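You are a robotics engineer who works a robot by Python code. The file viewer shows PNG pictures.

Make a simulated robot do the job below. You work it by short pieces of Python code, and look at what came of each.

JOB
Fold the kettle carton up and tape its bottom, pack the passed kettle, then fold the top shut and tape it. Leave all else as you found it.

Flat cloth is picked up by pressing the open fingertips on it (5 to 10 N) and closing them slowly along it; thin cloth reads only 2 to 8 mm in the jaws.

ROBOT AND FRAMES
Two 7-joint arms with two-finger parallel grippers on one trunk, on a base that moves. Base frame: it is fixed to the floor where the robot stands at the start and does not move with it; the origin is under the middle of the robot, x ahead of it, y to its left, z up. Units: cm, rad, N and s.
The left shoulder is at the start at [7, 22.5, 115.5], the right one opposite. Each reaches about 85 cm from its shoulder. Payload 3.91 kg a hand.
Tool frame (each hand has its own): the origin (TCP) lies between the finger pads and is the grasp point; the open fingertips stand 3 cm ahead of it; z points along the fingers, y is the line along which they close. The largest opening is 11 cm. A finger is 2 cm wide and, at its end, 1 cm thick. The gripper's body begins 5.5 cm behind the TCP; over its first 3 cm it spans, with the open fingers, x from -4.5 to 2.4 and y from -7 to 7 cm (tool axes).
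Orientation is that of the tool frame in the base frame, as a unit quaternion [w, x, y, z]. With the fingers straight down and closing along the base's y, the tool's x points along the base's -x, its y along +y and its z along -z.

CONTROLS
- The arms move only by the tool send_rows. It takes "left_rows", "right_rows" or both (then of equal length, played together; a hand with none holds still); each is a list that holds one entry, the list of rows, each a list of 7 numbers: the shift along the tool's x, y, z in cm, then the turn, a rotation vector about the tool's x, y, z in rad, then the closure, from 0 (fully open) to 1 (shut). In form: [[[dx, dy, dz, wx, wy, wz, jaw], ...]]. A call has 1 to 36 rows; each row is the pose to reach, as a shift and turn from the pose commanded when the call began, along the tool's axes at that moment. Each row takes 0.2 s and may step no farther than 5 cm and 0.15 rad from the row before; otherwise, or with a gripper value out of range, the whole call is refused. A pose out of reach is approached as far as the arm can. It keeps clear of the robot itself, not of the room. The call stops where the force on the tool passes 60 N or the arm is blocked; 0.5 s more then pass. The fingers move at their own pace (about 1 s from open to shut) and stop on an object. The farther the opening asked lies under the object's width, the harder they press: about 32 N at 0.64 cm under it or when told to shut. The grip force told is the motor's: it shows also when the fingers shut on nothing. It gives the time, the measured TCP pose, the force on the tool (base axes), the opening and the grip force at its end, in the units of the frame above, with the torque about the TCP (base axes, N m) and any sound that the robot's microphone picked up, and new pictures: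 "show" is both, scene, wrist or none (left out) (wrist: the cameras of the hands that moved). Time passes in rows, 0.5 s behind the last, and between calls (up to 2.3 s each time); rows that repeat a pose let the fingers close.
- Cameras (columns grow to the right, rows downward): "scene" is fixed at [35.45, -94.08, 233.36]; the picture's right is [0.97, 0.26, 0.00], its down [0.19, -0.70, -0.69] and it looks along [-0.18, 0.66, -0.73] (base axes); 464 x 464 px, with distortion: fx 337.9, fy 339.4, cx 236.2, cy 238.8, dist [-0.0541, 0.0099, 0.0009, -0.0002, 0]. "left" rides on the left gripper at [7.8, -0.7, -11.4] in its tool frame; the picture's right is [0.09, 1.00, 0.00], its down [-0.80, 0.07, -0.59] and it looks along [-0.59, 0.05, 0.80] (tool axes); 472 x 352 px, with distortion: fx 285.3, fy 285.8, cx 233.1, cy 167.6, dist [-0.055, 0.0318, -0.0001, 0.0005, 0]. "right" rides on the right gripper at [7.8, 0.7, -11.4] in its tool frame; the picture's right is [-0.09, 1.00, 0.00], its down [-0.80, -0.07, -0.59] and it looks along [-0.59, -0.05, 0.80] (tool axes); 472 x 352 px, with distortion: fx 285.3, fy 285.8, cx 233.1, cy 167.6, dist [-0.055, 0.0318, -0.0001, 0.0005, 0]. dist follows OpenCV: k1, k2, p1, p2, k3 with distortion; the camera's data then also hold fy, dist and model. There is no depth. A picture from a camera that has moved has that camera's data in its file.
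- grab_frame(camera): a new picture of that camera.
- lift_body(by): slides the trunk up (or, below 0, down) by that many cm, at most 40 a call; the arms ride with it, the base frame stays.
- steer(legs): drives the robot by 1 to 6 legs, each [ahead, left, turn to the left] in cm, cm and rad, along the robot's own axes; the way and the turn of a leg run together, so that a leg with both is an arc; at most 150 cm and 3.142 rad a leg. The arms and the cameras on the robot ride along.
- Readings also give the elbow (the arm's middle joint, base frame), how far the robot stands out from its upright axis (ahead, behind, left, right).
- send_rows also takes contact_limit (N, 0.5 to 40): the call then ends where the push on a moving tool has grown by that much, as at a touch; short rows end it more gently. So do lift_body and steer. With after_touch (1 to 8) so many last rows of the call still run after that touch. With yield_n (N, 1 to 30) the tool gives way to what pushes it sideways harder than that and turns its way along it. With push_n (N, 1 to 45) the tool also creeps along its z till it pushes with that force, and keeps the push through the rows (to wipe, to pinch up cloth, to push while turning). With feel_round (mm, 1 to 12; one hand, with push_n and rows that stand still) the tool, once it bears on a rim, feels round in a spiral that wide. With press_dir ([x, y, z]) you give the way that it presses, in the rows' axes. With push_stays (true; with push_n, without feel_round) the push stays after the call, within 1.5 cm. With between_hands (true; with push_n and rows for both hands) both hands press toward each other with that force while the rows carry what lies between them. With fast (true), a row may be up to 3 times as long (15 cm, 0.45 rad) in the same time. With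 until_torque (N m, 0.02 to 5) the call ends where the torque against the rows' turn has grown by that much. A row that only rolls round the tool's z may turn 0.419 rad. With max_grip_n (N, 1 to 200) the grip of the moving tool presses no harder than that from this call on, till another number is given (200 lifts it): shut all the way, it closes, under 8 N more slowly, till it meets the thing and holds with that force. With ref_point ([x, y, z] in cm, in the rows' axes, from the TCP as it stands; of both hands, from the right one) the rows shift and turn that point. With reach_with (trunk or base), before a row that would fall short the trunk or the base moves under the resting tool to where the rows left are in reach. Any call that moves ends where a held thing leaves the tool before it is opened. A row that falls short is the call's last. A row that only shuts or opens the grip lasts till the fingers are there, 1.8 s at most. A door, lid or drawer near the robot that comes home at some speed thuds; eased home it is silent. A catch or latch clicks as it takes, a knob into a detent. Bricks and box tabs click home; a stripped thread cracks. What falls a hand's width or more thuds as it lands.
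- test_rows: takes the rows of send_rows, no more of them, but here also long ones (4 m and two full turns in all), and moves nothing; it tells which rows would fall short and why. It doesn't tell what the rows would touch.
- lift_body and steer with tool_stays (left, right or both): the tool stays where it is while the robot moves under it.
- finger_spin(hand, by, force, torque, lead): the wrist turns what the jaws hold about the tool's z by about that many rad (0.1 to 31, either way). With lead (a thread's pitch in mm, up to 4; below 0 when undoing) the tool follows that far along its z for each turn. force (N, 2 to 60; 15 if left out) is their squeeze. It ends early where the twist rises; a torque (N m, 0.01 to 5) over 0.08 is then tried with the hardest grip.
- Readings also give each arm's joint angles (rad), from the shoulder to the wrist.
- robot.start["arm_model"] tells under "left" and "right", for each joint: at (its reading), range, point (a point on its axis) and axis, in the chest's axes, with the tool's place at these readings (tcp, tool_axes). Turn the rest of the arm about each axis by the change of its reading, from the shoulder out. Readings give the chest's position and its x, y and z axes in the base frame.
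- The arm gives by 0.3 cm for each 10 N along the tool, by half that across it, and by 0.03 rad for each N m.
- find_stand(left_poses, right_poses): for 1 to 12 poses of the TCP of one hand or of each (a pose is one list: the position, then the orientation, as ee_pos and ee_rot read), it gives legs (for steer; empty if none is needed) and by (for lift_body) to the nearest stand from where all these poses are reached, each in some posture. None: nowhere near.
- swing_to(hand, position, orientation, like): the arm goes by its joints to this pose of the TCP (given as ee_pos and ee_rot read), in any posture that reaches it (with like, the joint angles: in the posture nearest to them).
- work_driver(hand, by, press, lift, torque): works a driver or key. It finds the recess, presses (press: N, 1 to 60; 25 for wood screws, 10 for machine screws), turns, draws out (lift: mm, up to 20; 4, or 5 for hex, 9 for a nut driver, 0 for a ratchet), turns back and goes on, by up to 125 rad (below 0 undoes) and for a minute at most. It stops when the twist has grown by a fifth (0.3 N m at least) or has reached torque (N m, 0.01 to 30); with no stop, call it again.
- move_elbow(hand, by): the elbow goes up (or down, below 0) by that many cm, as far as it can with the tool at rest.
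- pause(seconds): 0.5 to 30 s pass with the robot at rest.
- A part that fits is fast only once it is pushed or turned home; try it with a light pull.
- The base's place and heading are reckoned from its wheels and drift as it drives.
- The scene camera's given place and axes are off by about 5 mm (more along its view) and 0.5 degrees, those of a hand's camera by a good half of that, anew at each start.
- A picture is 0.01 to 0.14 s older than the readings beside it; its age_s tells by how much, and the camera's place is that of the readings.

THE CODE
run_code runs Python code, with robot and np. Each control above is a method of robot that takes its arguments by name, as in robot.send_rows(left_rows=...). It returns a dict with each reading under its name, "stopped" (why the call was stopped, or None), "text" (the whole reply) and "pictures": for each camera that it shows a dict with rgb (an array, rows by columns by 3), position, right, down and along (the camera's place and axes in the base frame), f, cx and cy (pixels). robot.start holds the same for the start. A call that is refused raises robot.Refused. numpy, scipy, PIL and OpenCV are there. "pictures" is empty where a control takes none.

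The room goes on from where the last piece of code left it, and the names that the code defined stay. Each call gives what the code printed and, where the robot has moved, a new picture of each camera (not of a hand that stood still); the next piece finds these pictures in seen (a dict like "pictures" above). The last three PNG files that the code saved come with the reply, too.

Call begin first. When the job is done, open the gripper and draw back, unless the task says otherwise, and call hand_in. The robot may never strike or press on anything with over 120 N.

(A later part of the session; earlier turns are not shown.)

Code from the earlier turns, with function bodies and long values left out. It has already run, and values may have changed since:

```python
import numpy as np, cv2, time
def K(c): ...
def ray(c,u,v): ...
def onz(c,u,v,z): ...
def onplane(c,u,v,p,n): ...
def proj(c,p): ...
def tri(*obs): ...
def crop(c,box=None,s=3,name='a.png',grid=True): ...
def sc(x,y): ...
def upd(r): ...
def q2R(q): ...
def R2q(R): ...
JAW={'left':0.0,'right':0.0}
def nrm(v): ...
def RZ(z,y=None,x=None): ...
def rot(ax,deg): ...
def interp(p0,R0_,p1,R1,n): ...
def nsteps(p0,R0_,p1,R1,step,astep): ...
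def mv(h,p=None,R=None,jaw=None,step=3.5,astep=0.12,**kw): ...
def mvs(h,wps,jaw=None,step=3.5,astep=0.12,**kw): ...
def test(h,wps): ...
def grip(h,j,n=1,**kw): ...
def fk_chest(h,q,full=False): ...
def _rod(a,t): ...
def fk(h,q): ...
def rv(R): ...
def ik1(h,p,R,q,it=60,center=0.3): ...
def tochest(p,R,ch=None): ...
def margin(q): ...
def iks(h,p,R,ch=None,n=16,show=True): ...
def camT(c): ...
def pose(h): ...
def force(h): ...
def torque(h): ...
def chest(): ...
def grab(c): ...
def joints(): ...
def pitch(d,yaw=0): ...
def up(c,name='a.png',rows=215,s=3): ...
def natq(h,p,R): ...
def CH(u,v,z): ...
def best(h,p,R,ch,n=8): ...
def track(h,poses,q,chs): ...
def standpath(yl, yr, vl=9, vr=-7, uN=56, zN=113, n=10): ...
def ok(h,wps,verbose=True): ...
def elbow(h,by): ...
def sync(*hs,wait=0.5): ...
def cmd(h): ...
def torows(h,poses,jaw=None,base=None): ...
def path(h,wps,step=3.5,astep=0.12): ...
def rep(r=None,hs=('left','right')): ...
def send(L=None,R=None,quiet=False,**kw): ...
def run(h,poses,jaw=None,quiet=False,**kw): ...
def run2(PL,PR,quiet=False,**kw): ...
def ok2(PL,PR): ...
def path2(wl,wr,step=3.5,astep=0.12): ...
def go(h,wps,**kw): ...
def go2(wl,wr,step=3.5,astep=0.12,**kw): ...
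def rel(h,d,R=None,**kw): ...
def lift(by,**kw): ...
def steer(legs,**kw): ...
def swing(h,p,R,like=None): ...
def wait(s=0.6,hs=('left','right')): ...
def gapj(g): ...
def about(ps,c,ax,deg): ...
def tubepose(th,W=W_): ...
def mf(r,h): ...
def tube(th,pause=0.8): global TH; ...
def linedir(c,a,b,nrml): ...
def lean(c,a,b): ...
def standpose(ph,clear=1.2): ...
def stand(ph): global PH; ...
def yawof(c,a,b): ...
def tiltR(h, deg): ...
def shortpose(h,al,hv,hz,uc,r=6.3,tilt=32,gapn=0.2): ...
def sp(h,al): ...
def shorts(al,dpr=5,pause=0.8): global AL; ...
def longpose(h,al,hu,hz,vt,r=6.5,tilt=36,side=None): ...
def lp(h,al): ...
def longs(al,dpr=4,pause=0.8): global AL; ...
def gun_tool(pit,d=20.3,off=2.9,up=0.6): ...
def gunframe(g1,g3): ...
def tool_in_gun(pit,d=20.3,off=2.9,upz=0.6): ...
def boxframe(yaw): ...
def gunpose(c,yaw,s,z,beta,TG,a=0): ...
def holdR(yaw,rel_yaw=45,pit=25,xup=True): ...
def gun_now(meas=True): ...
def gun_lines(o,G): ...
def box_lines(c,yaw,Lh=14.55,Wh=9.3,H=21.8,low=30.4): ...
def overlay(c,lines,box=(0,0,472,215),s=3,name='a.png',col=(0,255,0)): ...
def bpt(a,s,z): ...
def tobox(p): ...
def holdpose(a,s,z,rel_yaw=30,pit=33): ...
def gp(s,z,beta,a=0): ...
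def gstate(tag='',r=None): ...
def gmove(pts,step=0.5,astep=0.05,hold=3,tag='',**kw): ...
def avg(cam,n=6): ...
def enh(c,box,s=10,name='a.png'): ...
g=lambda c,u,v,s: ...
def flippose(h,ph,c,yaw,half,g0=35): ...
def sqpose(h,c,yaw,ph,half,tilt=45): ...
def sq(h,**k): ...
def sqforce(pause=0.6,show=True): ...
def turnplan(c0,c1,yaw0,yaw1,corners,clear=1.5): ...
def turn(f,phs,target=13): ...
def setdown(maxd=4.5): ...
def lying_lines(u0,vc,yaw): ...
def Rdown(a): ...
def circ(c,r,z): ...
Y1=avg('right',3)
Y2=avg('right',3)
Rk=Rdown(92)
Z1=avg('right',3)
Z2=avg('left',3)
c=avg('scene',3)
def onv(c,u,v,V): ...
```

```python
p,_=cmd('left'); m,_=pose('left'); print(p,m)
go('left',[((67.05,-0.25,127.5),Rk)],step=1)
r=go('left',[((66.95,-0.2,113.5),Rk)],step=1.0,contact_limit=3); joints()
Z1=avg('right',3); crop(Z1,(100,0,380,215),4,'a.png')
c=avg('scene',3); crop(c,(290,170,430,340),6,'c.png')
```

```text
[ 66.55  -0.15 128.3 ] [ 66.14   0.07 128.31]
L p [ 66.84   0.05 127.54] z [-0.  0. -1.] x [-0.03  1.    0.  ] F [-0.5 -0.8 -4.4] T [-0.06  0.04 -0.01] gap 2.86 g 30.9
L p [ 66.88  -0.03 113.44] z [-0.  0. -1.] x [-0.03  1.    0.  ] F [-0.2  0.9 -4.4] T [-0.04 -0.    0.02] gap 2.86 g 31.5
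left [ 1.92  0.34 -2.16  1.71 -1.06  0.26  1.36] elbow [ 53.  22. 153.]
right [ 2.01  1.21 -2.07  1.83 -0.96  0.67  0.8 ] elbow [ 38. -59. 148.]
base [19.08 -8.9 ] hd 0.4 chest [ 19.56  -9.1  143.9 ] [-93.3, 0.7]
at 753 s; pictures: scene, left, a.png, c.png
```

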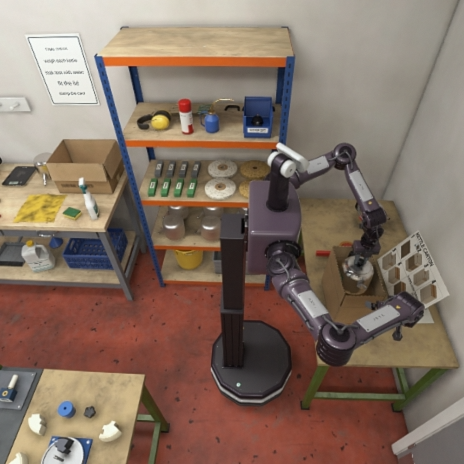

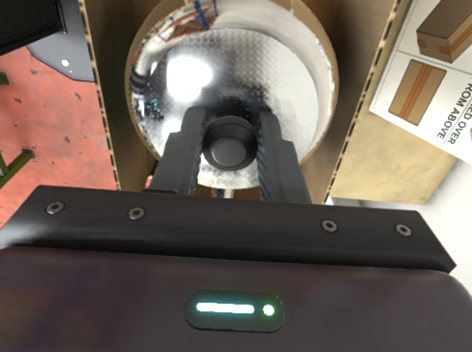

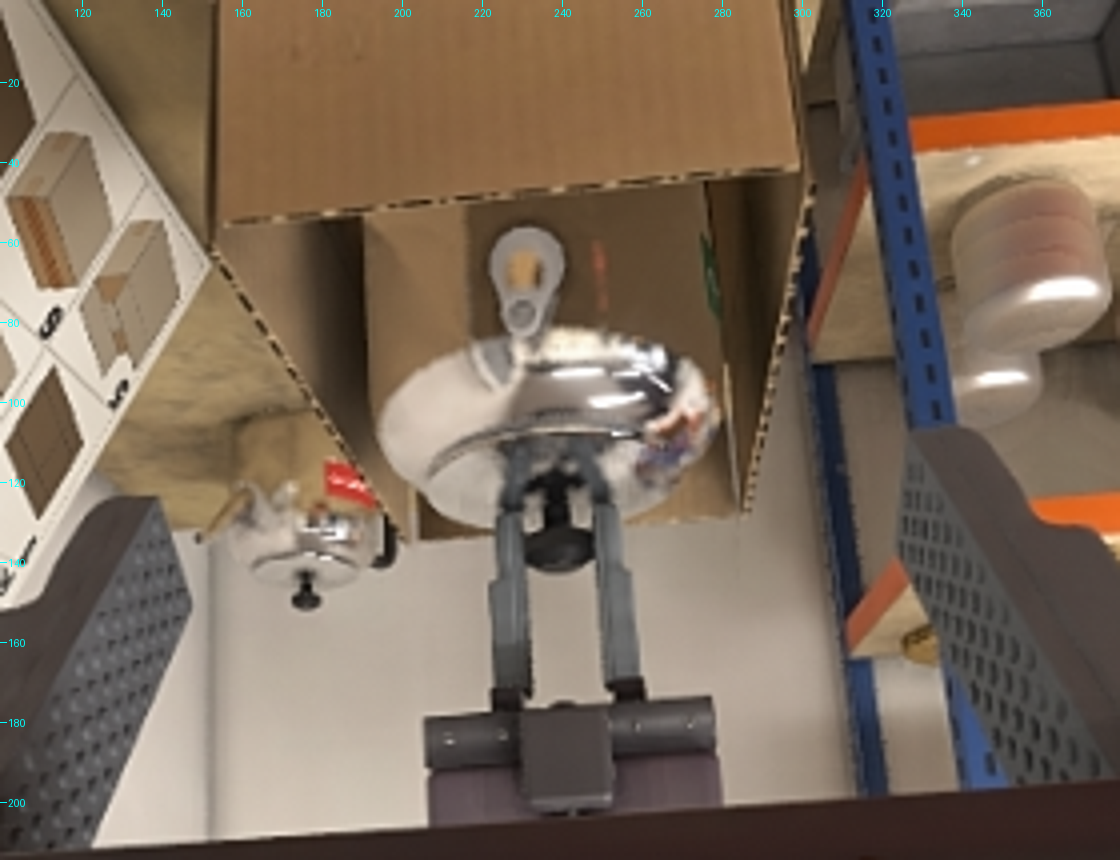

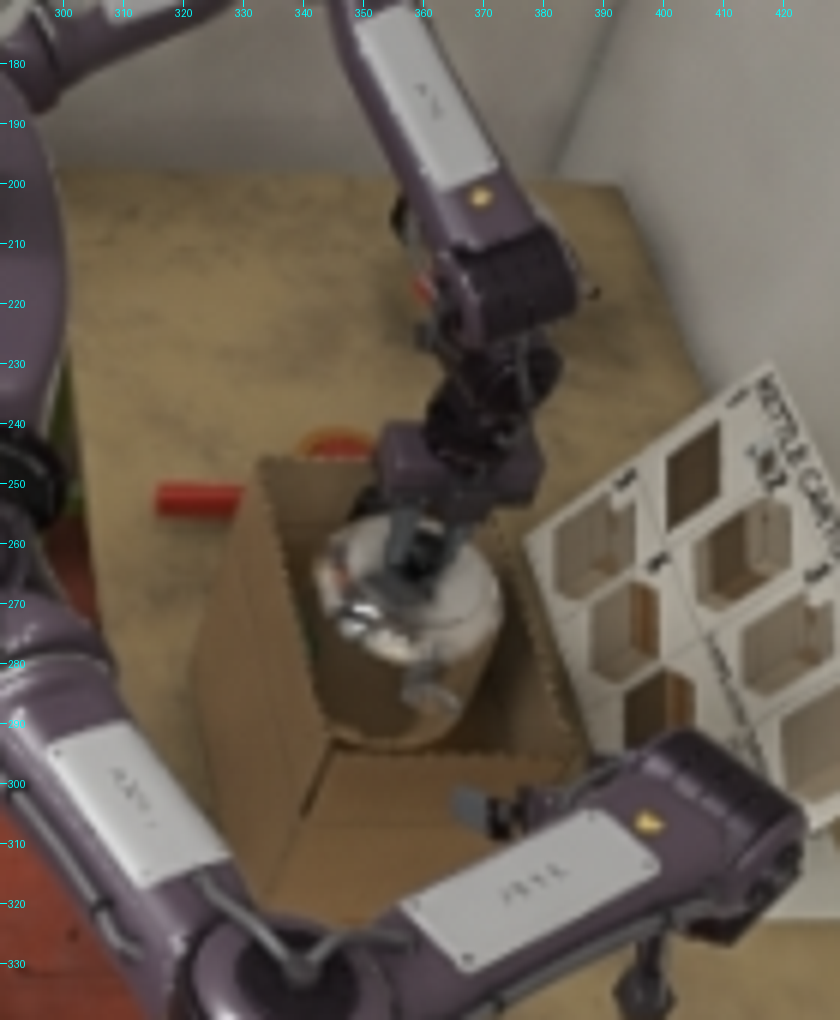

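```python
print(onz(Z1,230,77.5,108.15))
r=go('left',[((66.9,-0.3,97.5),Rk)],step=1.0,contact_limit=3); joints()
if not r.get('stopped'):
    r=go('left',[((66.9,-0.3,95.0),Rk)],step=0.15,contact_limit=3.5)
r=wait(1.0,('left',))
Z1=avg('right',3); crop(Z1,(100,0,380,215),4,'a.png')
```

```text
[ 67.06 -12.4  108.15]
L p [66.71 -0.14 97.54] z [-0.  0. -1.] x [-0.03  1.    0.  ] F [ 0.5 -0.7 -4.9] T [-0.03  0.05  0.01] gap 2.86 g 31.0
left [ 1.55  0.24 -2.24  1.44 -0.9   0.06  1.25] elbow [ 55.  20. 142.]
right [ 2.02  1.21 -2.07  1.84 -0.97  0.67  0.81] elbow [ 38. -59. 148.]
base [19.08 -8.9 ] hd 0.4 chest [ 19.39  -9.03 143.58] [-93.3, 0.7]
STOPPED: stopped in row 12 (left hand): the force on the tool changed by as much as was asked; the commanded pose now lies on the row's line, as far along as the tool got
L p [66.85 -0.23 95.97] z [-0.01  0.   -1.  ] x [-0.03  1.    0.  ] F [ 0.8 -0.1 -4.5] T [ 0.03  0.07 -0.02] gap 2.86 g 31.3
L p [66.72 -0.37 96.08] z [-0.  0. -1.] x [-0.03  1.    0.  ] F [ 0.2  0.2 -5.2] T [0.04 0.   0.01] gap 2.86 g 31.2
  extra {'left_mean force': [0.36, 0.43, -4.35], 'right_mean force': [-0.03, -0.18, -0.05]}
at 764 s; pictures: scene, left, a.png
```

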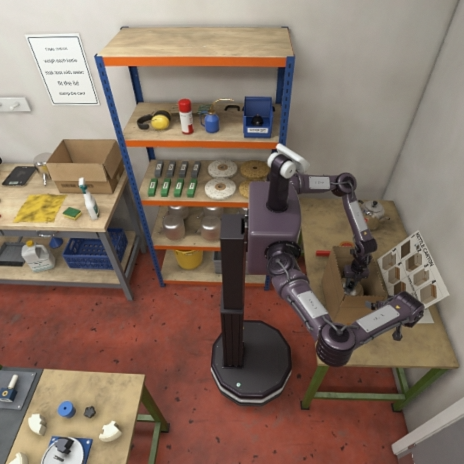

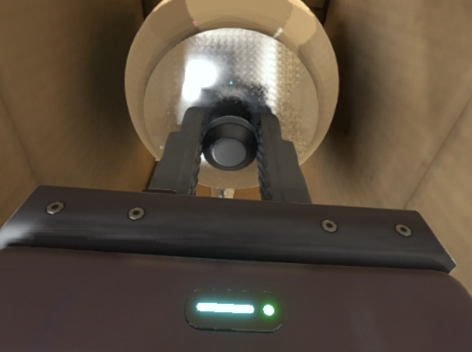

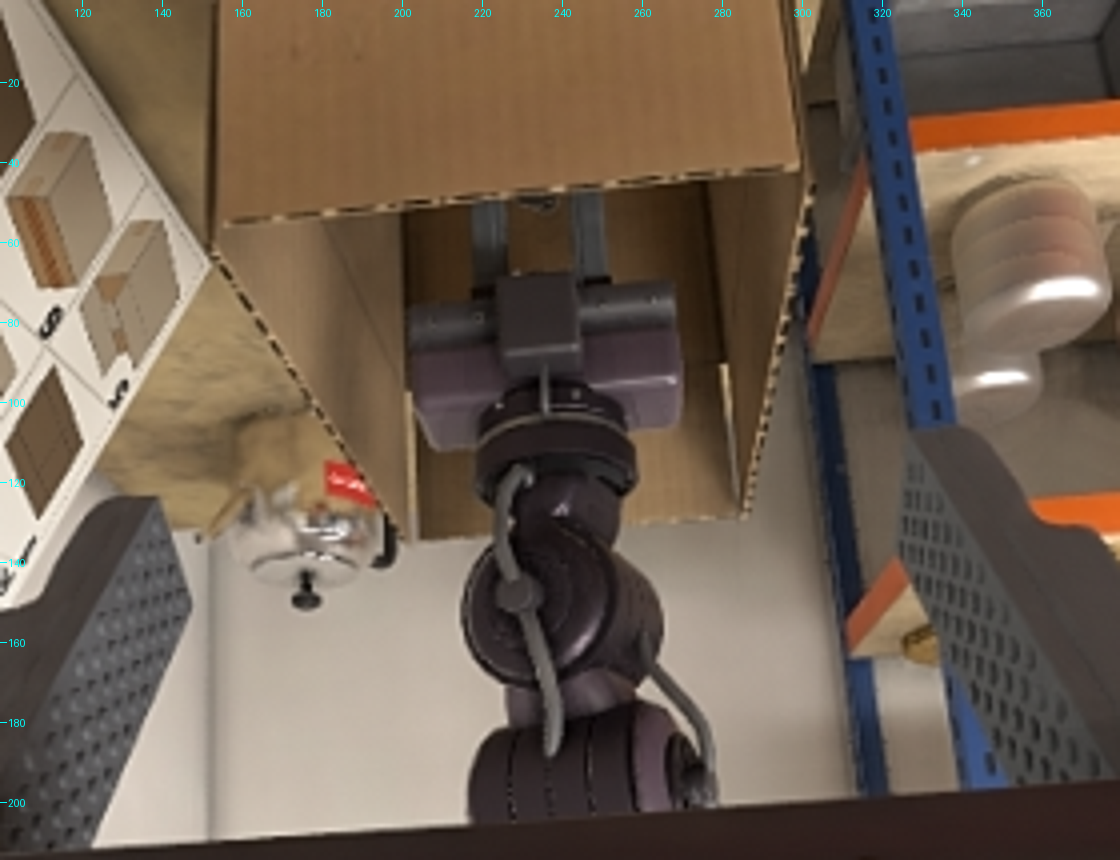

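```python
r=rel('left',(0,0,-0.2),step=0.1); r=wait(0.8,('left',))
if mf(r,'left')[2]<-2.5: r=rel('left',(0,0,-0.12),step=0.1); r=wait(0.8,('left',))
grip('left',gapj(3.6),3); grip('left',gapj(6),2)
r=rel('left',(0,0,5),step=1.0,contact_limit=3)
r=rel('left',(0,0,17),step=2.5); joints()
grip('left',gapj(10.5),1)
Z2=avg('left',3); crop(Z2,(0,0,472,215),2,'b.png')
```

```text
L p [66.76 -0.39 96.07] z [-0.  0. -1.] x [-0.03  1.    0.  ] F [ 0.3 -1.  -2.9] T [0.09 0.05 0.  ] gap 2.86 g 31.0
L p [66.75 -0.39 96.06] z [-0.  0. -1.] x [-0.03  1.    0.  ] F [-0.2  0.3 -0.7] T [0.05 0.08 0.  ] gap 2.86 g 30.9
  extra {'left_mean force': [0.31, -0.09, -1.49], 'right_mean force': [-0.17, 0.16, 0.05]}
L p [66.81 -0.2  95.98] z [ 0. -0. -1.] x [-0.03  1.   -0.  ] F [-0.  -0.6  0.7] T [ 0.01  0.03 -0.01] gap 3.55 g 0.0
  extra {'left_mean force': [-0.15, -0.33, -0.27], 'right_mean force': [0.06, 0.07, -0.01]}
L p [66.84 -0.21 96.01] z [ 0. -0. -1.] x [-0.03  1.   -0.  ] F [ 0.2 -0.1 -0.4] T [-0.02  0.05 -0.04] gap 5.97 g 0.0
  extra {'left_mean force': [-0.1, -0.19, 0.17], 'right_mean force': [-0.26, -0.03, 0.22]}
L p [ 66.77  -0.4  100.88] z [ 0. -0. -1.] x [-0.03  1.   -0.  ] F [-0.2 -0.5  0.5] T [-0.   -0.01 -0.03] gap 5.97 g 0.0
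L p [ 66.55  -0.1  117.89] z [ 0. -0. -1.] x [-0.03  1.   -0.  ] F [-0.5  0.5  0.8] T [-0.02 -0.04  0.01] gap 5.97 g 0.0
left [ 1.95  0.41 -2.03  1.75 -1.21  0.29  1.33] elbow [ 52.  24. 153.]
right [ 2.02  1.21 -2.07  1.83 -0.96  0.68  0.81] elbow [ 38. -59. 148.]
base [19.08 -8.9 ] hd 0.4 chest [ 19.33  -9.04 143.58] [-93.1, 0.9]
L p [ 66.55  -0.06 117.87] z [-0.  0. -1.] x [-0.03  1.    0.  ] F [0.2 0.3 0.2] T [ 0.03  0.02 -0.01] gap 10.52 g 0.0
  extra {'left_mean force': [-0.09, -0.23, 0.1], 'right_mean force': [0.09, 0.0, 0.13]}
at 774 s; pictures: scene, left, b.png
```

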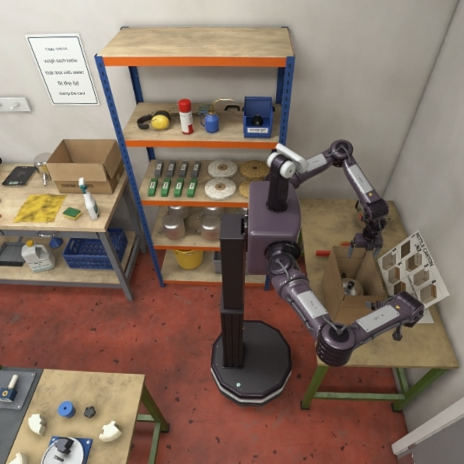

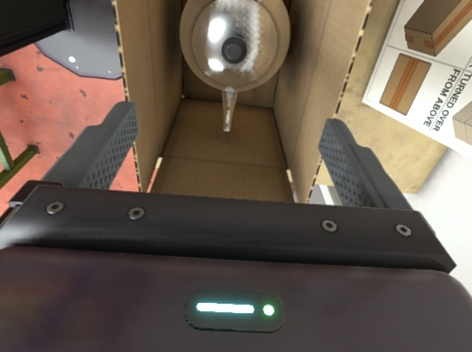

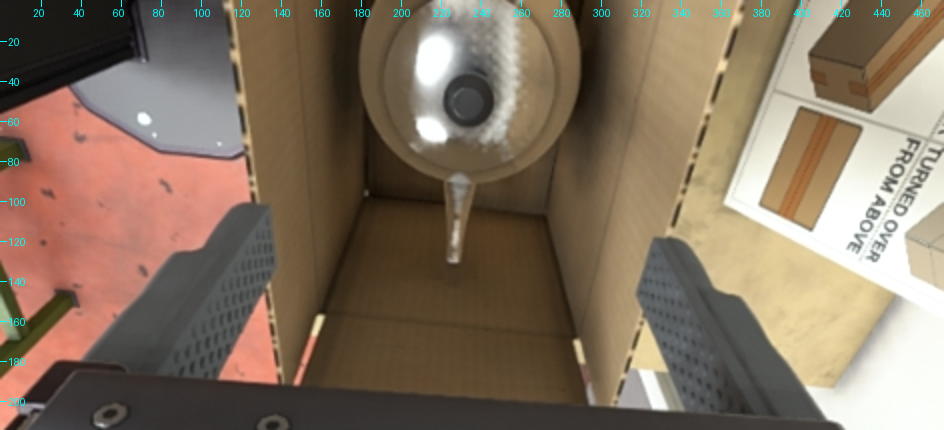

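```python
go2([((66.2,14.5,118),tiltR('left',22))],[((67,-16,118),tiltR('right',22))]); joints()
W1=avg('left',3); W2=avg('right',3)
crop(W1,(80,0,400,215),3,'a.png'); crop(W2,(80,0,400,215),3,'b.png')
print(tri((Y1,192.5,133),(Y2,230.5,124)))
```

```text
L p [ 65.94  15.24 117.7 ] z [ 0.01 -0.39 -0.92] x [ 0.    0.92 -0.39] F [0.6 0.5 0.2] T [-0.04  0.01  0.04] gap 10.52 g 0.0
R p [ 66.88 -15.75 118.04] z [-0.    0.38 -0.93] x [ 0.   -0.93 -0.38] F [-0.1  0.   0.3] T [0.   0.01 0.02] gap 10.52 g 0.1
left [ 1.98  1.07 -2.14  1.84 -1.03  0.41  0.81] elbow [ 40.  39. 149.]
right [ 1.86  0.68 -1.98  1.83 -0.93  0.31  1.22] elbow [ 50. -49. 150.]
base [19.08 -8.9 ] hd 0.4 chest [ 19.45  -8.65 143.8 ] [-93.1, 0.9]
(array([74.71, 12.5 , 97.76]), [0.04, 0.04])
at 776 s; pictures: scene, right, left, a.png, b.png
```

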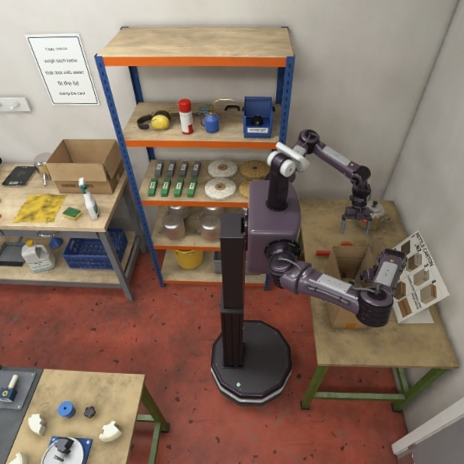

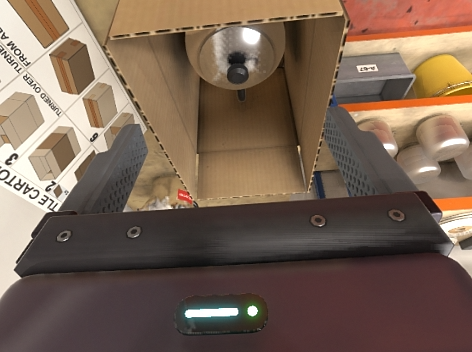

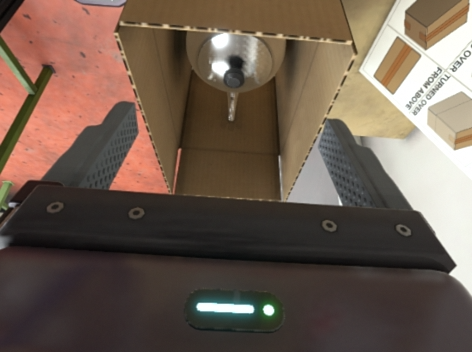

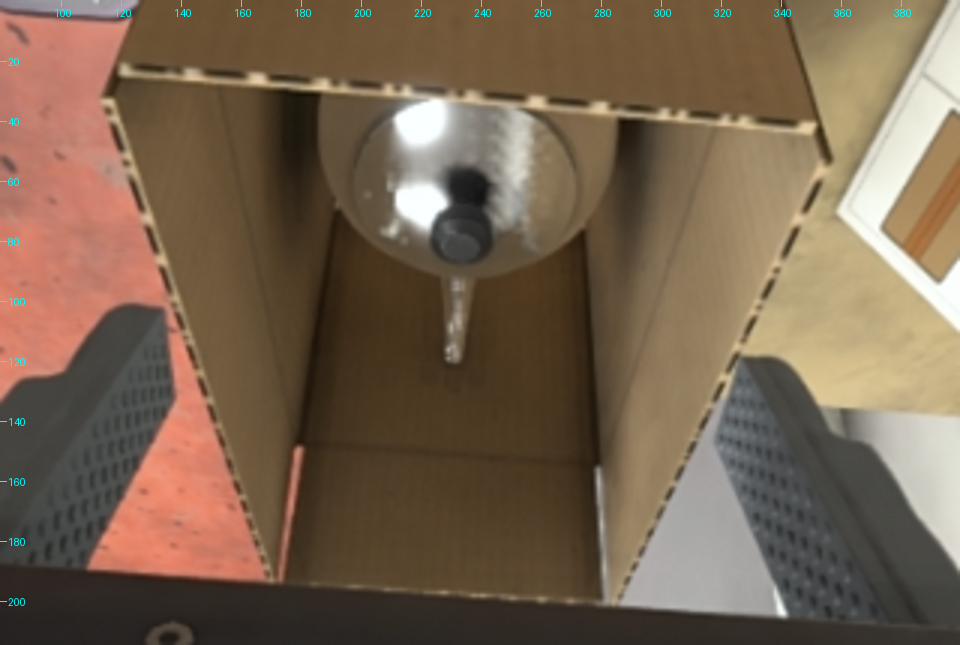

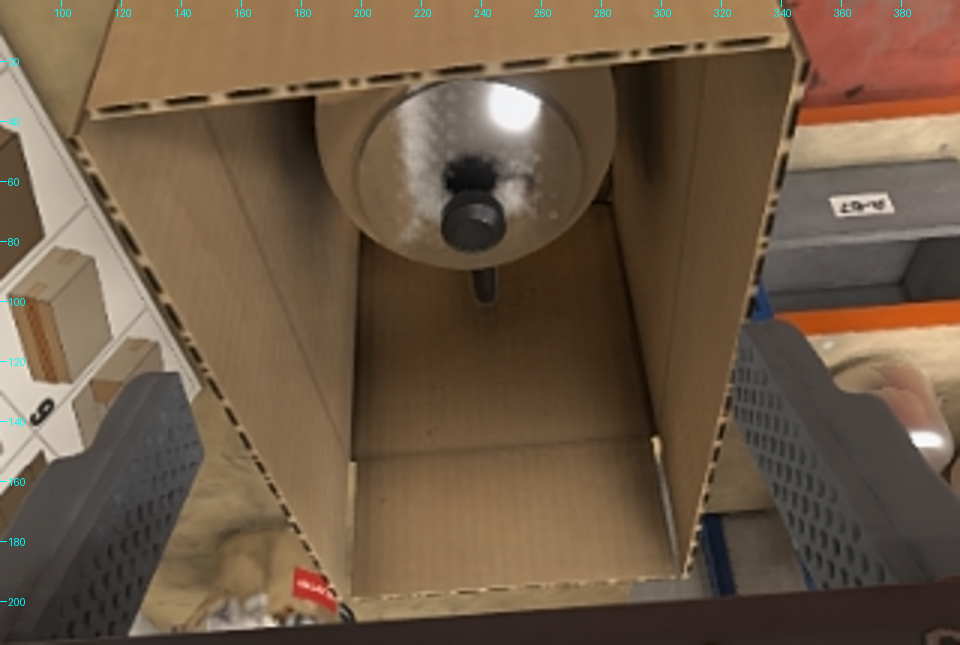

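```python
print('knob',tri((W1,233,80.5),(W2,236.5,76)))
# rim corners
print('near L',tri((W1,115,32),(W2,308.5,191.5)))
print('far L',tri((W1,355.5,53),(W2,192.5,200)))
print('near R',tri((W1,170,193),(W2,347.5,20.5)))
print('far R',tri((W1,285,200.5),(W2,104,45)))
print('ls near',tri((W1,119,22.5),(W2,305.5,191.5)),'ls far',tri((W1,351.5,42),(W2,197,199)))
print('rs near',tri((W1,173,193.5),(W2,342,12.5)),'rs far',tri((W1,280,200.5),(W2,109.5,37)))
print('hinge R',onv(W1,179,148,-14.6),onv(W1,278.5,155,-14.6),'hinge L',onv(W2,196.5,153.5,13.8),onv(W2,297.5,145,13.8))
```

```text
knob (array([66.71, -0.7 , 94.67]), [0.15, 0.15])
near L (array([ 56.98,  13.33, 106.01]), [0.01, 0.01])
far L (array([ 75.28,  13.41, 106.1 ]), [0.03, 0.03])
near R (array([ 58.03, -14.56, 105.74]), [0.02, 0.02])
far R (array([ 76.5 , -14.57, 105.88]), [0.11, 0.11])
ls near (array([ 57.33,  13.9 , 105.68]), [0.0, 0.0]) ls far (array([ 74.72,  14.04, 105.69]), [0.01, 0.01])
rs near (array([ 58.47, -15.08, 105.53]), [0.07, 0.07]) rs far (array([ 75.84, -15.07, 105.71]), [0.15, 0.15])
hinge R [ 58.33 -14.6   97.07] [ 75.81 -14.6   97.1 ] hinge L [75.05 13.8  96.94] [57.26 13.8  96.69]
at 776 s; pictures: none, as the robot has not moved
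```

```python
BX=dict(ucl=66.05,ucr=67.15,vl=13.85,vr=-15.0,hz=96.9,un=57.5,uf=75.9,hzl=97.2,vc=-0.6)
def sp(h,al):
    tl=32 if al<70 else 32-(al-70)*0.2
    return shortpose(h,al,BX['vl'] if h=='left' else BX['vr'],BX['hz'],BX['ucl'] if h=='left' else BX['ucr'],tilt=tl)
JAW['left']=JAW['right']=1
pl,Rl=sp('left',-20); pr,Rr=sp('right',-20); print(pl,pr)
go2([(pl+[0,3,12],Rl)],[(pr+[0,-3,12],Rr)])
lift(-9); joints()
go2([(pl,Rl)],[(pr,Rr)],step=1.5); AL=-20; joints()
als=np.arange(-15,127,5); print(ok2([sp('left',t) for t in als],[sp('right',t) for t in als]))
```

```text
[ 66.05  18.7  104.96] [ 67.15 -19.85 104.96]
L p [ 65.82  22.03 116.72] z [-0.   -0.54 -0.84] x [ 0.01  0.84 -0.54] F [ 0.2 -0.2  0.3] T [ 0.02  0.03 -0.01] gap 0.0 g 24.9
R p [ 67.07 -22.61 116.9 ] z [-0.    0.53 -0.85] x [ 0.   -0.85 -0.53] F [1.  0.2 0.3] T [0.01 0.02 0.01] gap 0.03 g 25.2
L p [ 65.74  22.15 107.78] z [ 0.   -0.54 -0.84] x [ 0.01  0.84 -0.54] F [-0.1  0.  -0.6] T [-0.01  0.    0.  ] gap 0.0 g 25.0
R p [ 67.01 -22.6  107.97] z [-0.    0.53 -0.85] x [ 0.   -0.85 -0.53] F [-0.6  0.  -0.2] T [-0.03 -0.    0.02] gap 0.03 g 24.9
left [ 1.93  1.22 -2.14  1.67 -1.05  0.6   0.52] elbow [ 37.  41. 138.]
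right [ 1.85  0.94 -2.06  1.85 -0.8   0.41  1.  ] elbow [ 45. -54. 139.]
base [19.08 -8.9 ] hd 0.4 chest [ 19.31  -8.84 134.68] [-84.1, 9.9]
L p [ 65.91  18.58 104.86] z [ 0.   -0.53 -0.85] x [-0.    0.85 -0.53] F [ 0.4 -0.4  0.6] T [-0.03 -0.01  0.  ] gap 0.0 g 24.9
R p [ 67.3  -19.9  105.04] z [ 0.    0.53 -0.85] x [-0.   -0.85 -0.53] F [ 0.8 -0.8 -0.2] T [-0.   -0.02  0.01] gap 0.03 g 25.3
left [ 1.83  1.17 -2.12  1.72 -0.93  0.53  0.62] elbow [ 39.  41. 137.]
right [ 1.76  0.86 -2.05  1.82 -0.74  0.35  1.04] elbow [ 47. -53. 138.]
base [19.08 -8.9 ] hd 0.4 chest [ 19.35  -8.82 134.78] [-84.1, 9.9]
True
at 781 s; pictures: scene, right, left
```

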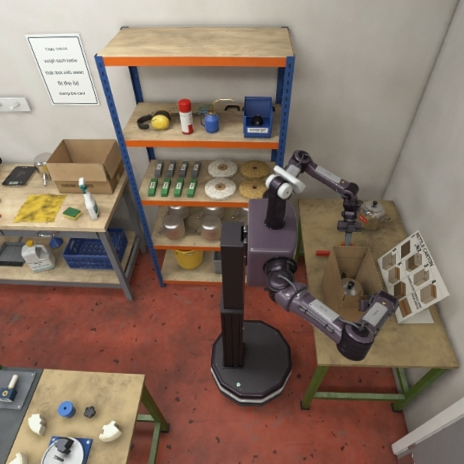

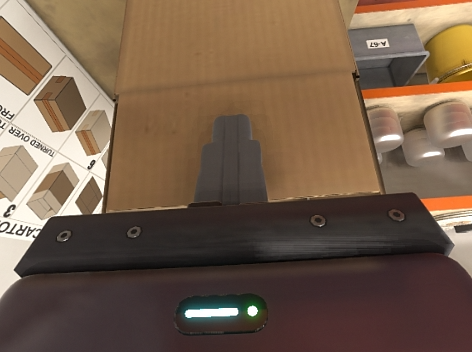

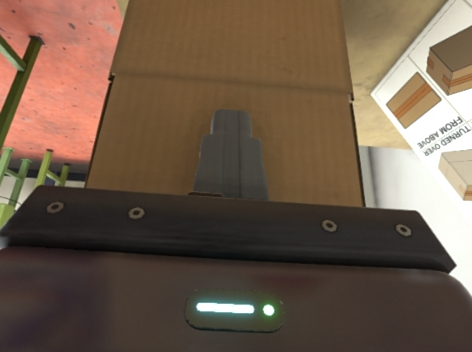

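```python
C1=grab('left'); C2=grab('right')
print('hinge L',onv(C1,110,76,14.0),onv(C1,353,100,14.0),'hinge R',onv(C2,115,102,-15.1),onv(C2,356,76,-15.1))
for al in (5,25,50,70,90):
    if shorts(al)>9: break
c=avg('scene',2); crop(c,(290,190,430,350),6,'c.png')
```

```text
hinge L [57.   14.   97.26] [74.98 14.   97.49] hinge R [ 76.28 -15.1   97.5 ] [ 58.23 -15.1   97.05]
5 FL [ 0.02  0.79 -0.26] FR [ 0.1  -2.05  0.38]
25 FL [-1.96  4.2   1.73] FR [-0.08 -4.47 -0.24]
50 FL [-0.9   3.44  1.45] FR [ 0.71 -3.54  1.52]
70 FL [-0.9   3.82  3.39] FR [-0.31 -3.75  2.91]
90 FL [0.84 1.87 3.35] FR [-0.51 -2.23  3.47]
at 791 s; pictures: scene, right, left, c.png
```

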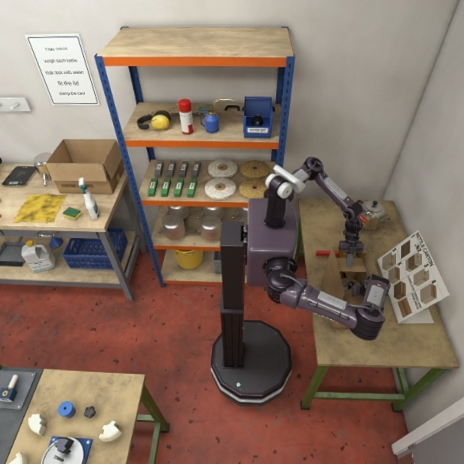

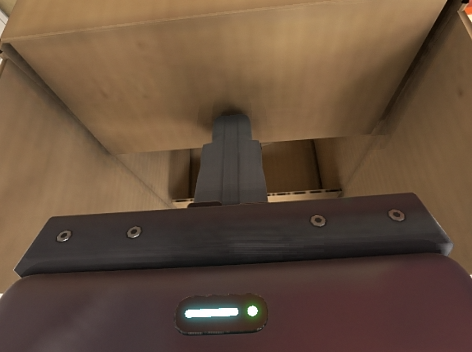

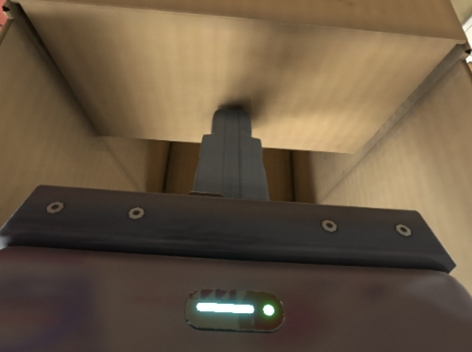

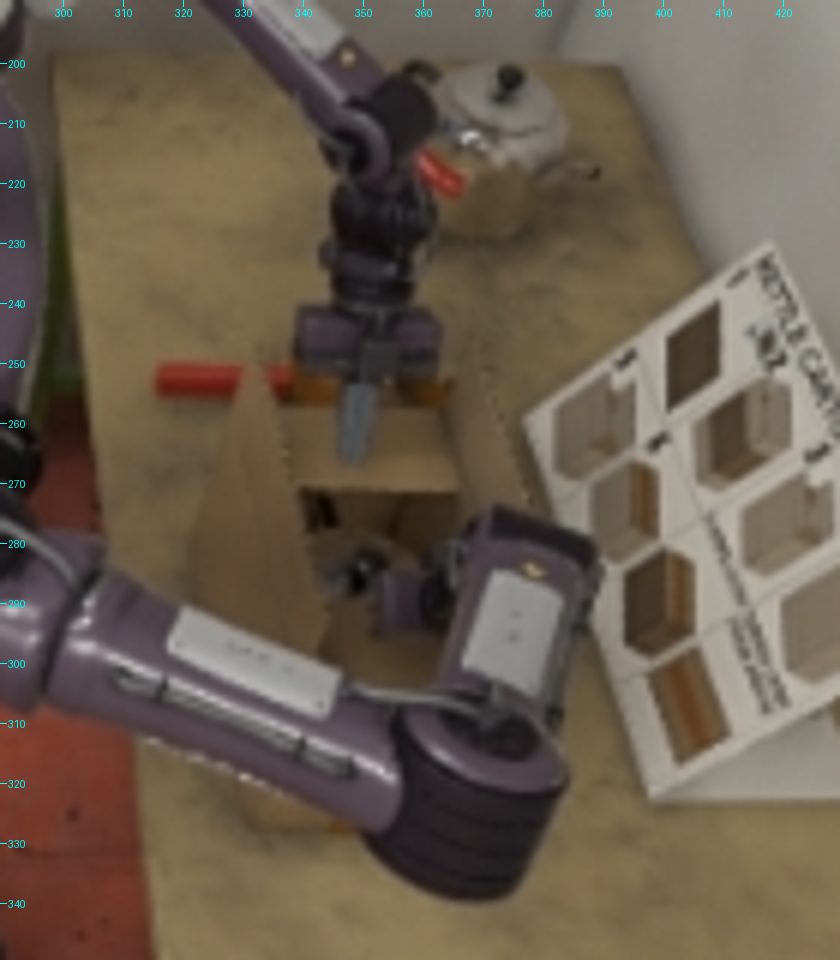

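```python
for al in (102,112,119,125):
    if shorts(al,dpr=3.5)>6.5: break
C1=grab('left'); C2=grab('right'); crop(C1,(0,0,472,215),2,'a.png'); crop(C2,(0,0,472,215),2,'b.png')
print(AL)
```

```text
102 FL [-0.37  1.19  3.8 ] FR [ 0.88 -0.67  3.28]
112 FL [-0.72 -0.72  3.26] FR [ 0.38 -0.15  3.5 ]
119 FL [ 0.16 -1.66  2.96] FR [-0.52 -0.17  3.13]
125 FL [ 0.01 -1.79  3.09] FR [-0.29  1.33  2.5 ]
125
at 798 s; pictures: scene, right, left, a.png, b.png
```

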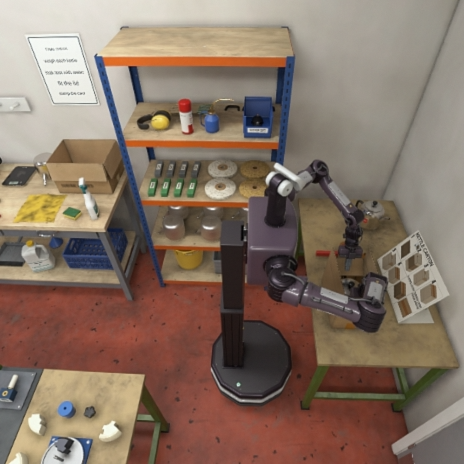

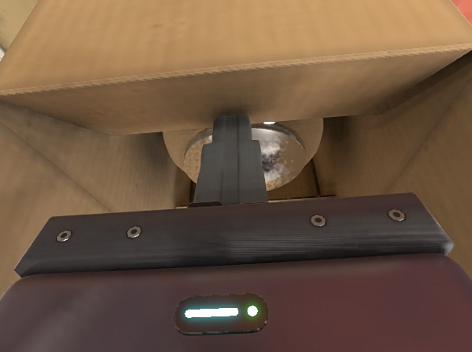

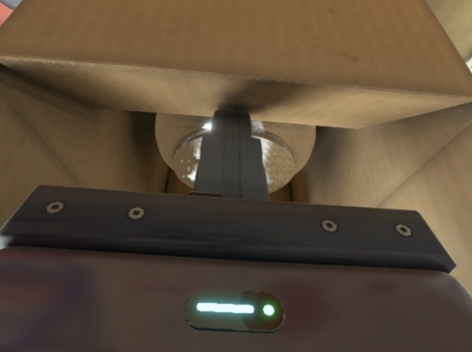

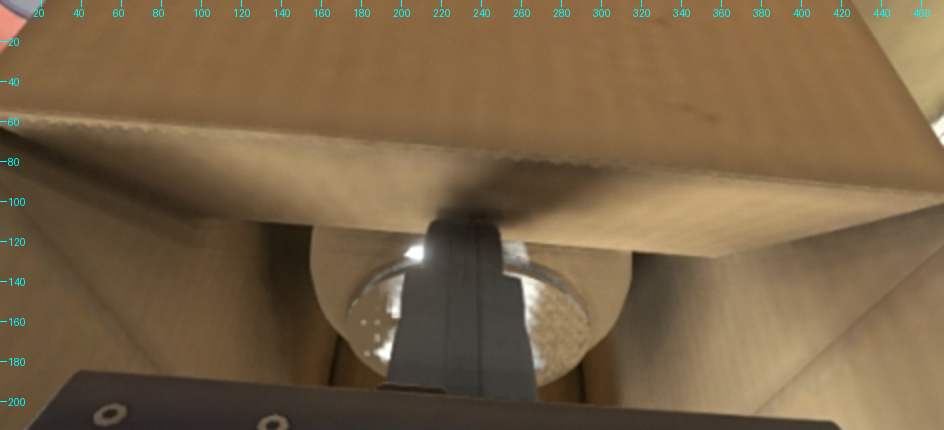

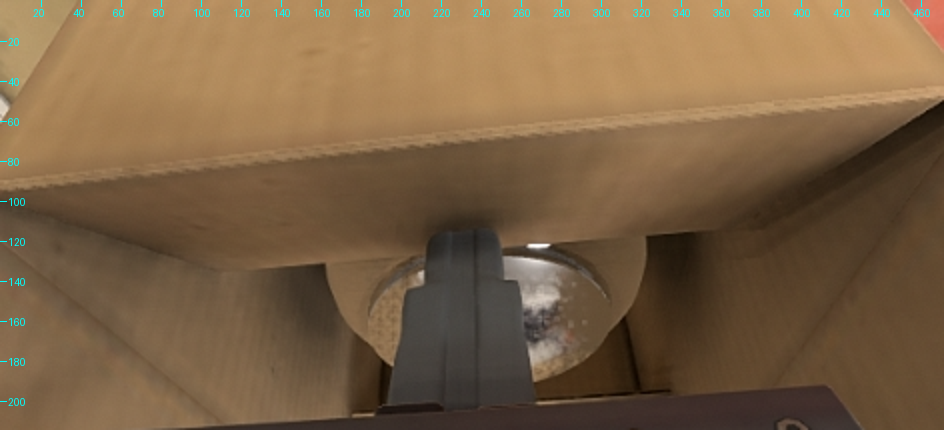

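```python
for al in (100,85,65): shorts(al,dpr=6,pause=0.6)
go2([((66.1,18,116),tiltR('left',30))],[((67.1,-19,116),tiltR('right',30))],step=2.5); joints()
W1=avg('left',3); W2=avg('right',3)
crop(W1,(80,0,400,215),3,'a.png'); crop(W2,(80,0,400,215),3,'b.png')
```

```text
100 FL [-0.15  0.24  0.88] FR [ 0.01 -0.21  0.47]
85 FL [ 0.03 -0.51 -0.1 ] FR [ 0.14 -0.04  0.05]
65 FL [-0.25  0.22 -0.02] FR [-0.09  0.43  0.11]
L p [ 65.91  17.88 115.84] z [ 0.   -0.5  -0.87] x [-0.    0.87 -0.5 ] F [-0.  -0.1  0.5] T [-0.02  0.    0.03] gap 0.0 g 24.0
R p [ 67.21 -19.12 116.16] z [ 0.    0.5  -0.87] x [-0.01 -0.87 -0.5 ] F [ 1.   0.2 -0.1] T [-0.02 -0.02  0.  ] gap 0.03 g 25.1
left [ 1.96  1.19 -1.93  1.78 -1.22  0.56  0.67] elbow [ 38.  41. 140.]
right [ 1.93  0.87 -1.92  1.88 -0.95  0.45  1.15] elbow [ 46. -53. 143.]
base [19.08 -8.9 ] hd 0.4 chest [ 19.37  -8.8  135.9 ] [-85.4, 8.6]
at 806 s; pictures: scene, right, left, a.png, b.png
```

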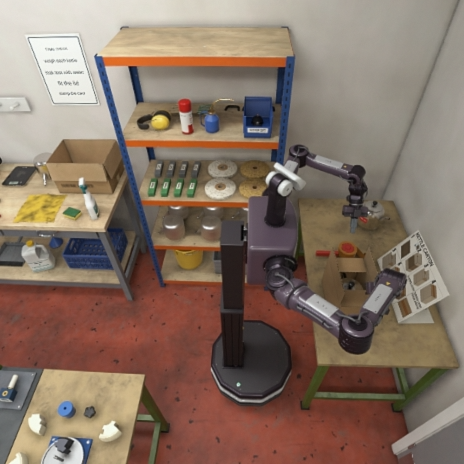

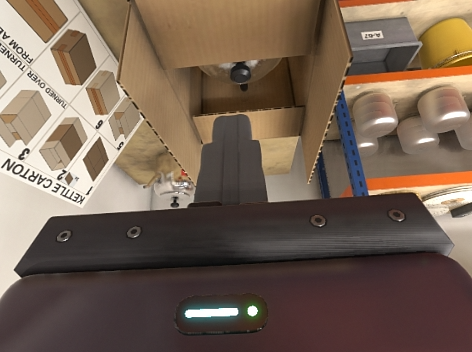

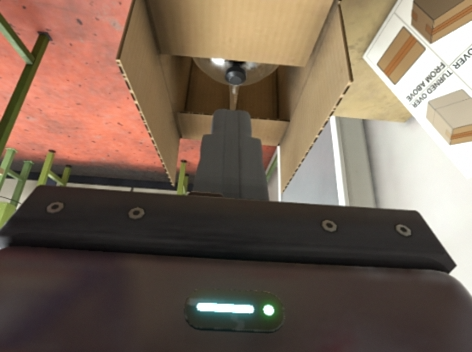

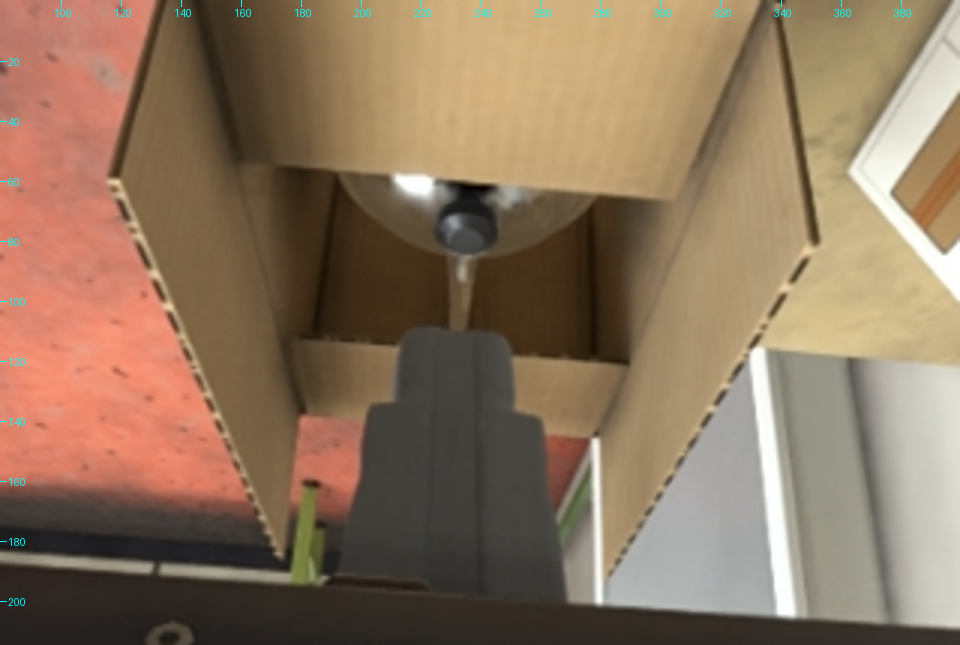

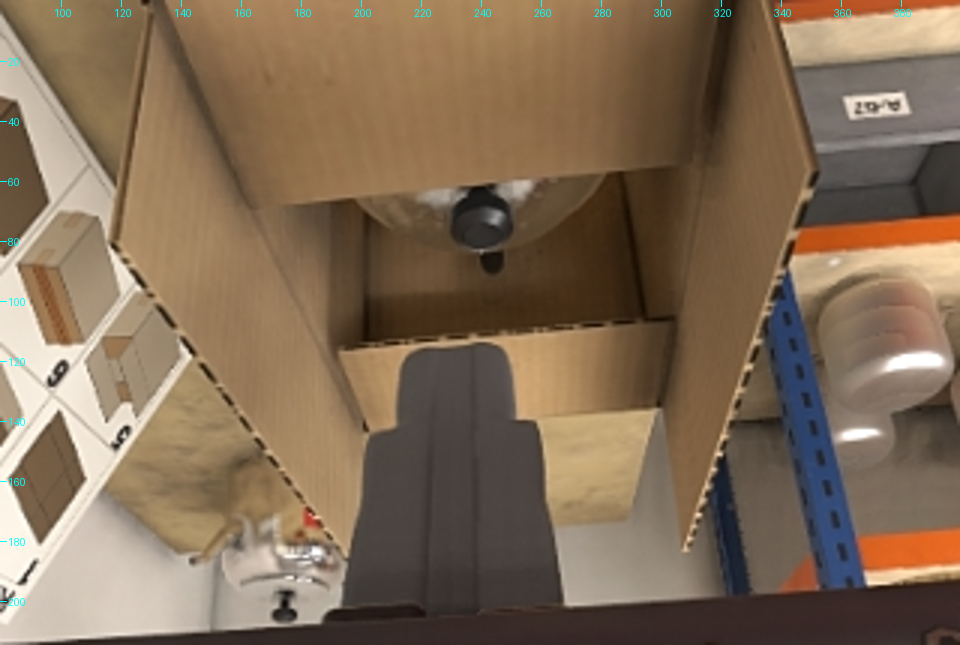

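```python
print('left flap tip near',tri((W1,160,53),(W2,303.5,105.5)),'far',tri((W1,303,66),(W2,193,116)))
print('right flap tip near',tri((W1,177,112),(W2,309,54.5)),'far',tri((W1,288,121),(W2,163,69)))
nL=tri((W1,117,60),(W2,308,183));fR=tri((W1,282,191),(W2,117.5,82));nR=tri((W1,173,185.5),(W2,350.5,58)); print(nL,nR,fR,onz(W1,351,80,106))
print('hinge corners R',onz(W1,179,138,97.2),onz(W1,278,145,97.2),'L',onz(W2,299,135.5,97.2),onz(W2,201,143,97.2))
```

```text
left flap tip near (array([57.59,  4.88, 96.62]), [0.09, 0.09]) far (array([74.54,  4.94, 96.75]), [0.09, 0.09])
right flap tip near (array([58.58, -6.07, 97.21]), [0.08, 0.08]) far (array([75.68, -6.15, 97.28]), [0.23, 0.23])
(array([ 57.01,  13.35, 106.06]), [0.09, 0.09]) (array([ 58.11, -14.36, 105.96]), [0.02, 0.02]) (array([ 76.43, -14.2 , 105.88]), [0.27, 0.27]) [ 75.18  13.33 106.  ]
hinge corners R [ 58.07 -14.08  97.2 ] [ 75.66 -13.92  97.2 ] L [57.42 12.98 97.2 ] [74.86 12.89 97.2 ]
at 806 s; pictures: none, as the robot has not moved
```

```python
BX.update(un=57.55,uf=75.8,hzl=97.25,vc=-0.55)
def lp(h,al): return longpose(h,al,BX['un'] if h=='left' else BX['uf'],BX['hzl'],BX['vc']+(0.7 if h=='left' else -0.7))
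pl,Rl=lp('left',-15); pr,Rr=lp('right',-15); print(pl,pr)
go2([(pl+[0,3,9],Rl)],[(pr+[0,-3,9],Rr)]); joints()
als=np.arange(-15,91,5); print(ok2([lp('left',t) for t in als],[lp('right',t) for t in als]))
```

```text
[ 54.73   1.91 105.65] [ 78.62  -3.01 105.65]
L p [ 54.92   4.64 114.59] z [ 0.01 -0.59 -0.81] x [-0.    0.81 -0.59] F [0.6 0.2 0.4] T [-0.01  0.02 -0.01] gap 0.0 g 24.4
R p [ 78.82  -6.03 114.65] z [ 0.    0.59 -0.81] x [ 0.   -0.81 -0.59] F [-0.1 -0.7 -0.5] T [ 0.01 -0.01  0.01] gap 0.03 g 24.8
left [ 1.83  1.29 -1.85  2.33 -0.94  0.33  1.13] elbow [ 35.  42. 138.]
right [ 1.74  0.35 -1.86  1.24 -0.82  0.56  1.12] elbow [ 54. -40. 140.]
base [19.08 -8.9 ] hd 0.4 chest [ 19.43  -8.71 136.32] [-85.4, 8.6]
True
at 808 s; pictures: scene, right, left
```

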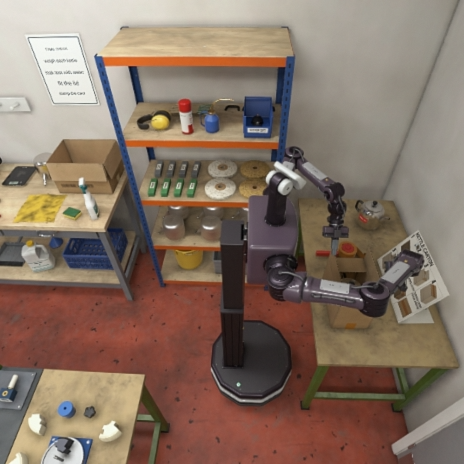

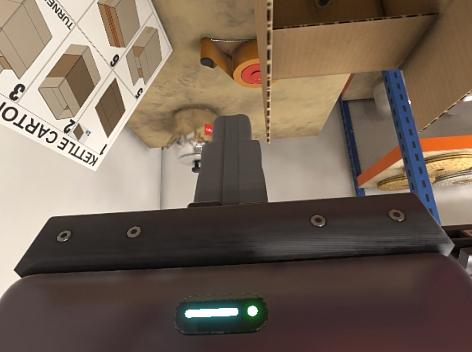

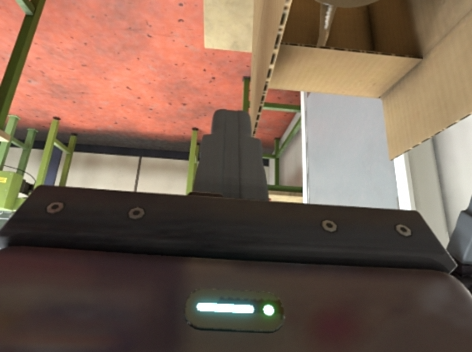

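```python
go2([(pl,Rl)],[(pr,Rr)],step=1.2,contact_limit=4); AL=-15
for al in (0,20,40,60,75):
    if longs(al)>13: break
c=avg('scene',2); crop(c,(290,190,430,350),6,'c.png')
```

```text
L p [ 54.65   1.97 105.57] z [ 0.   -0.59 -0.81] x [-0.    0.81 -0.59] F [-0.  -0.6  0.5] T [-0.   -0.02 -0.03] gap 0.0 g 24.5
R p [ 78.71  -3.01 105.81] z [ 0.    0.59 -0.81] x [ 0.   -0.81 -0.59] F [-0.7  0.6 -0.5] T [ 0.02 -0.02 -0.04] gap 0.03 g 24.9
0 FL [-2.    0.36 -1.32] FR [ 1.71 -0.58 -0.45]
20 FL [-7.59  1.98 -1.56] FR [ 7.75 -1.43 -3.02]
40 FL [-9.42  1.83 -0.64] FR [ 9.51 -3.07 -1.67]
60 FL [-7.45 -0.28  2.14] FR [ 8.11 -2.    1.56]
75 FL [-6.12 -0.08  3.72] FR [ 6.59 -0.94  3.36]
at 823 s; pictures: scene, right, left, c.png
```

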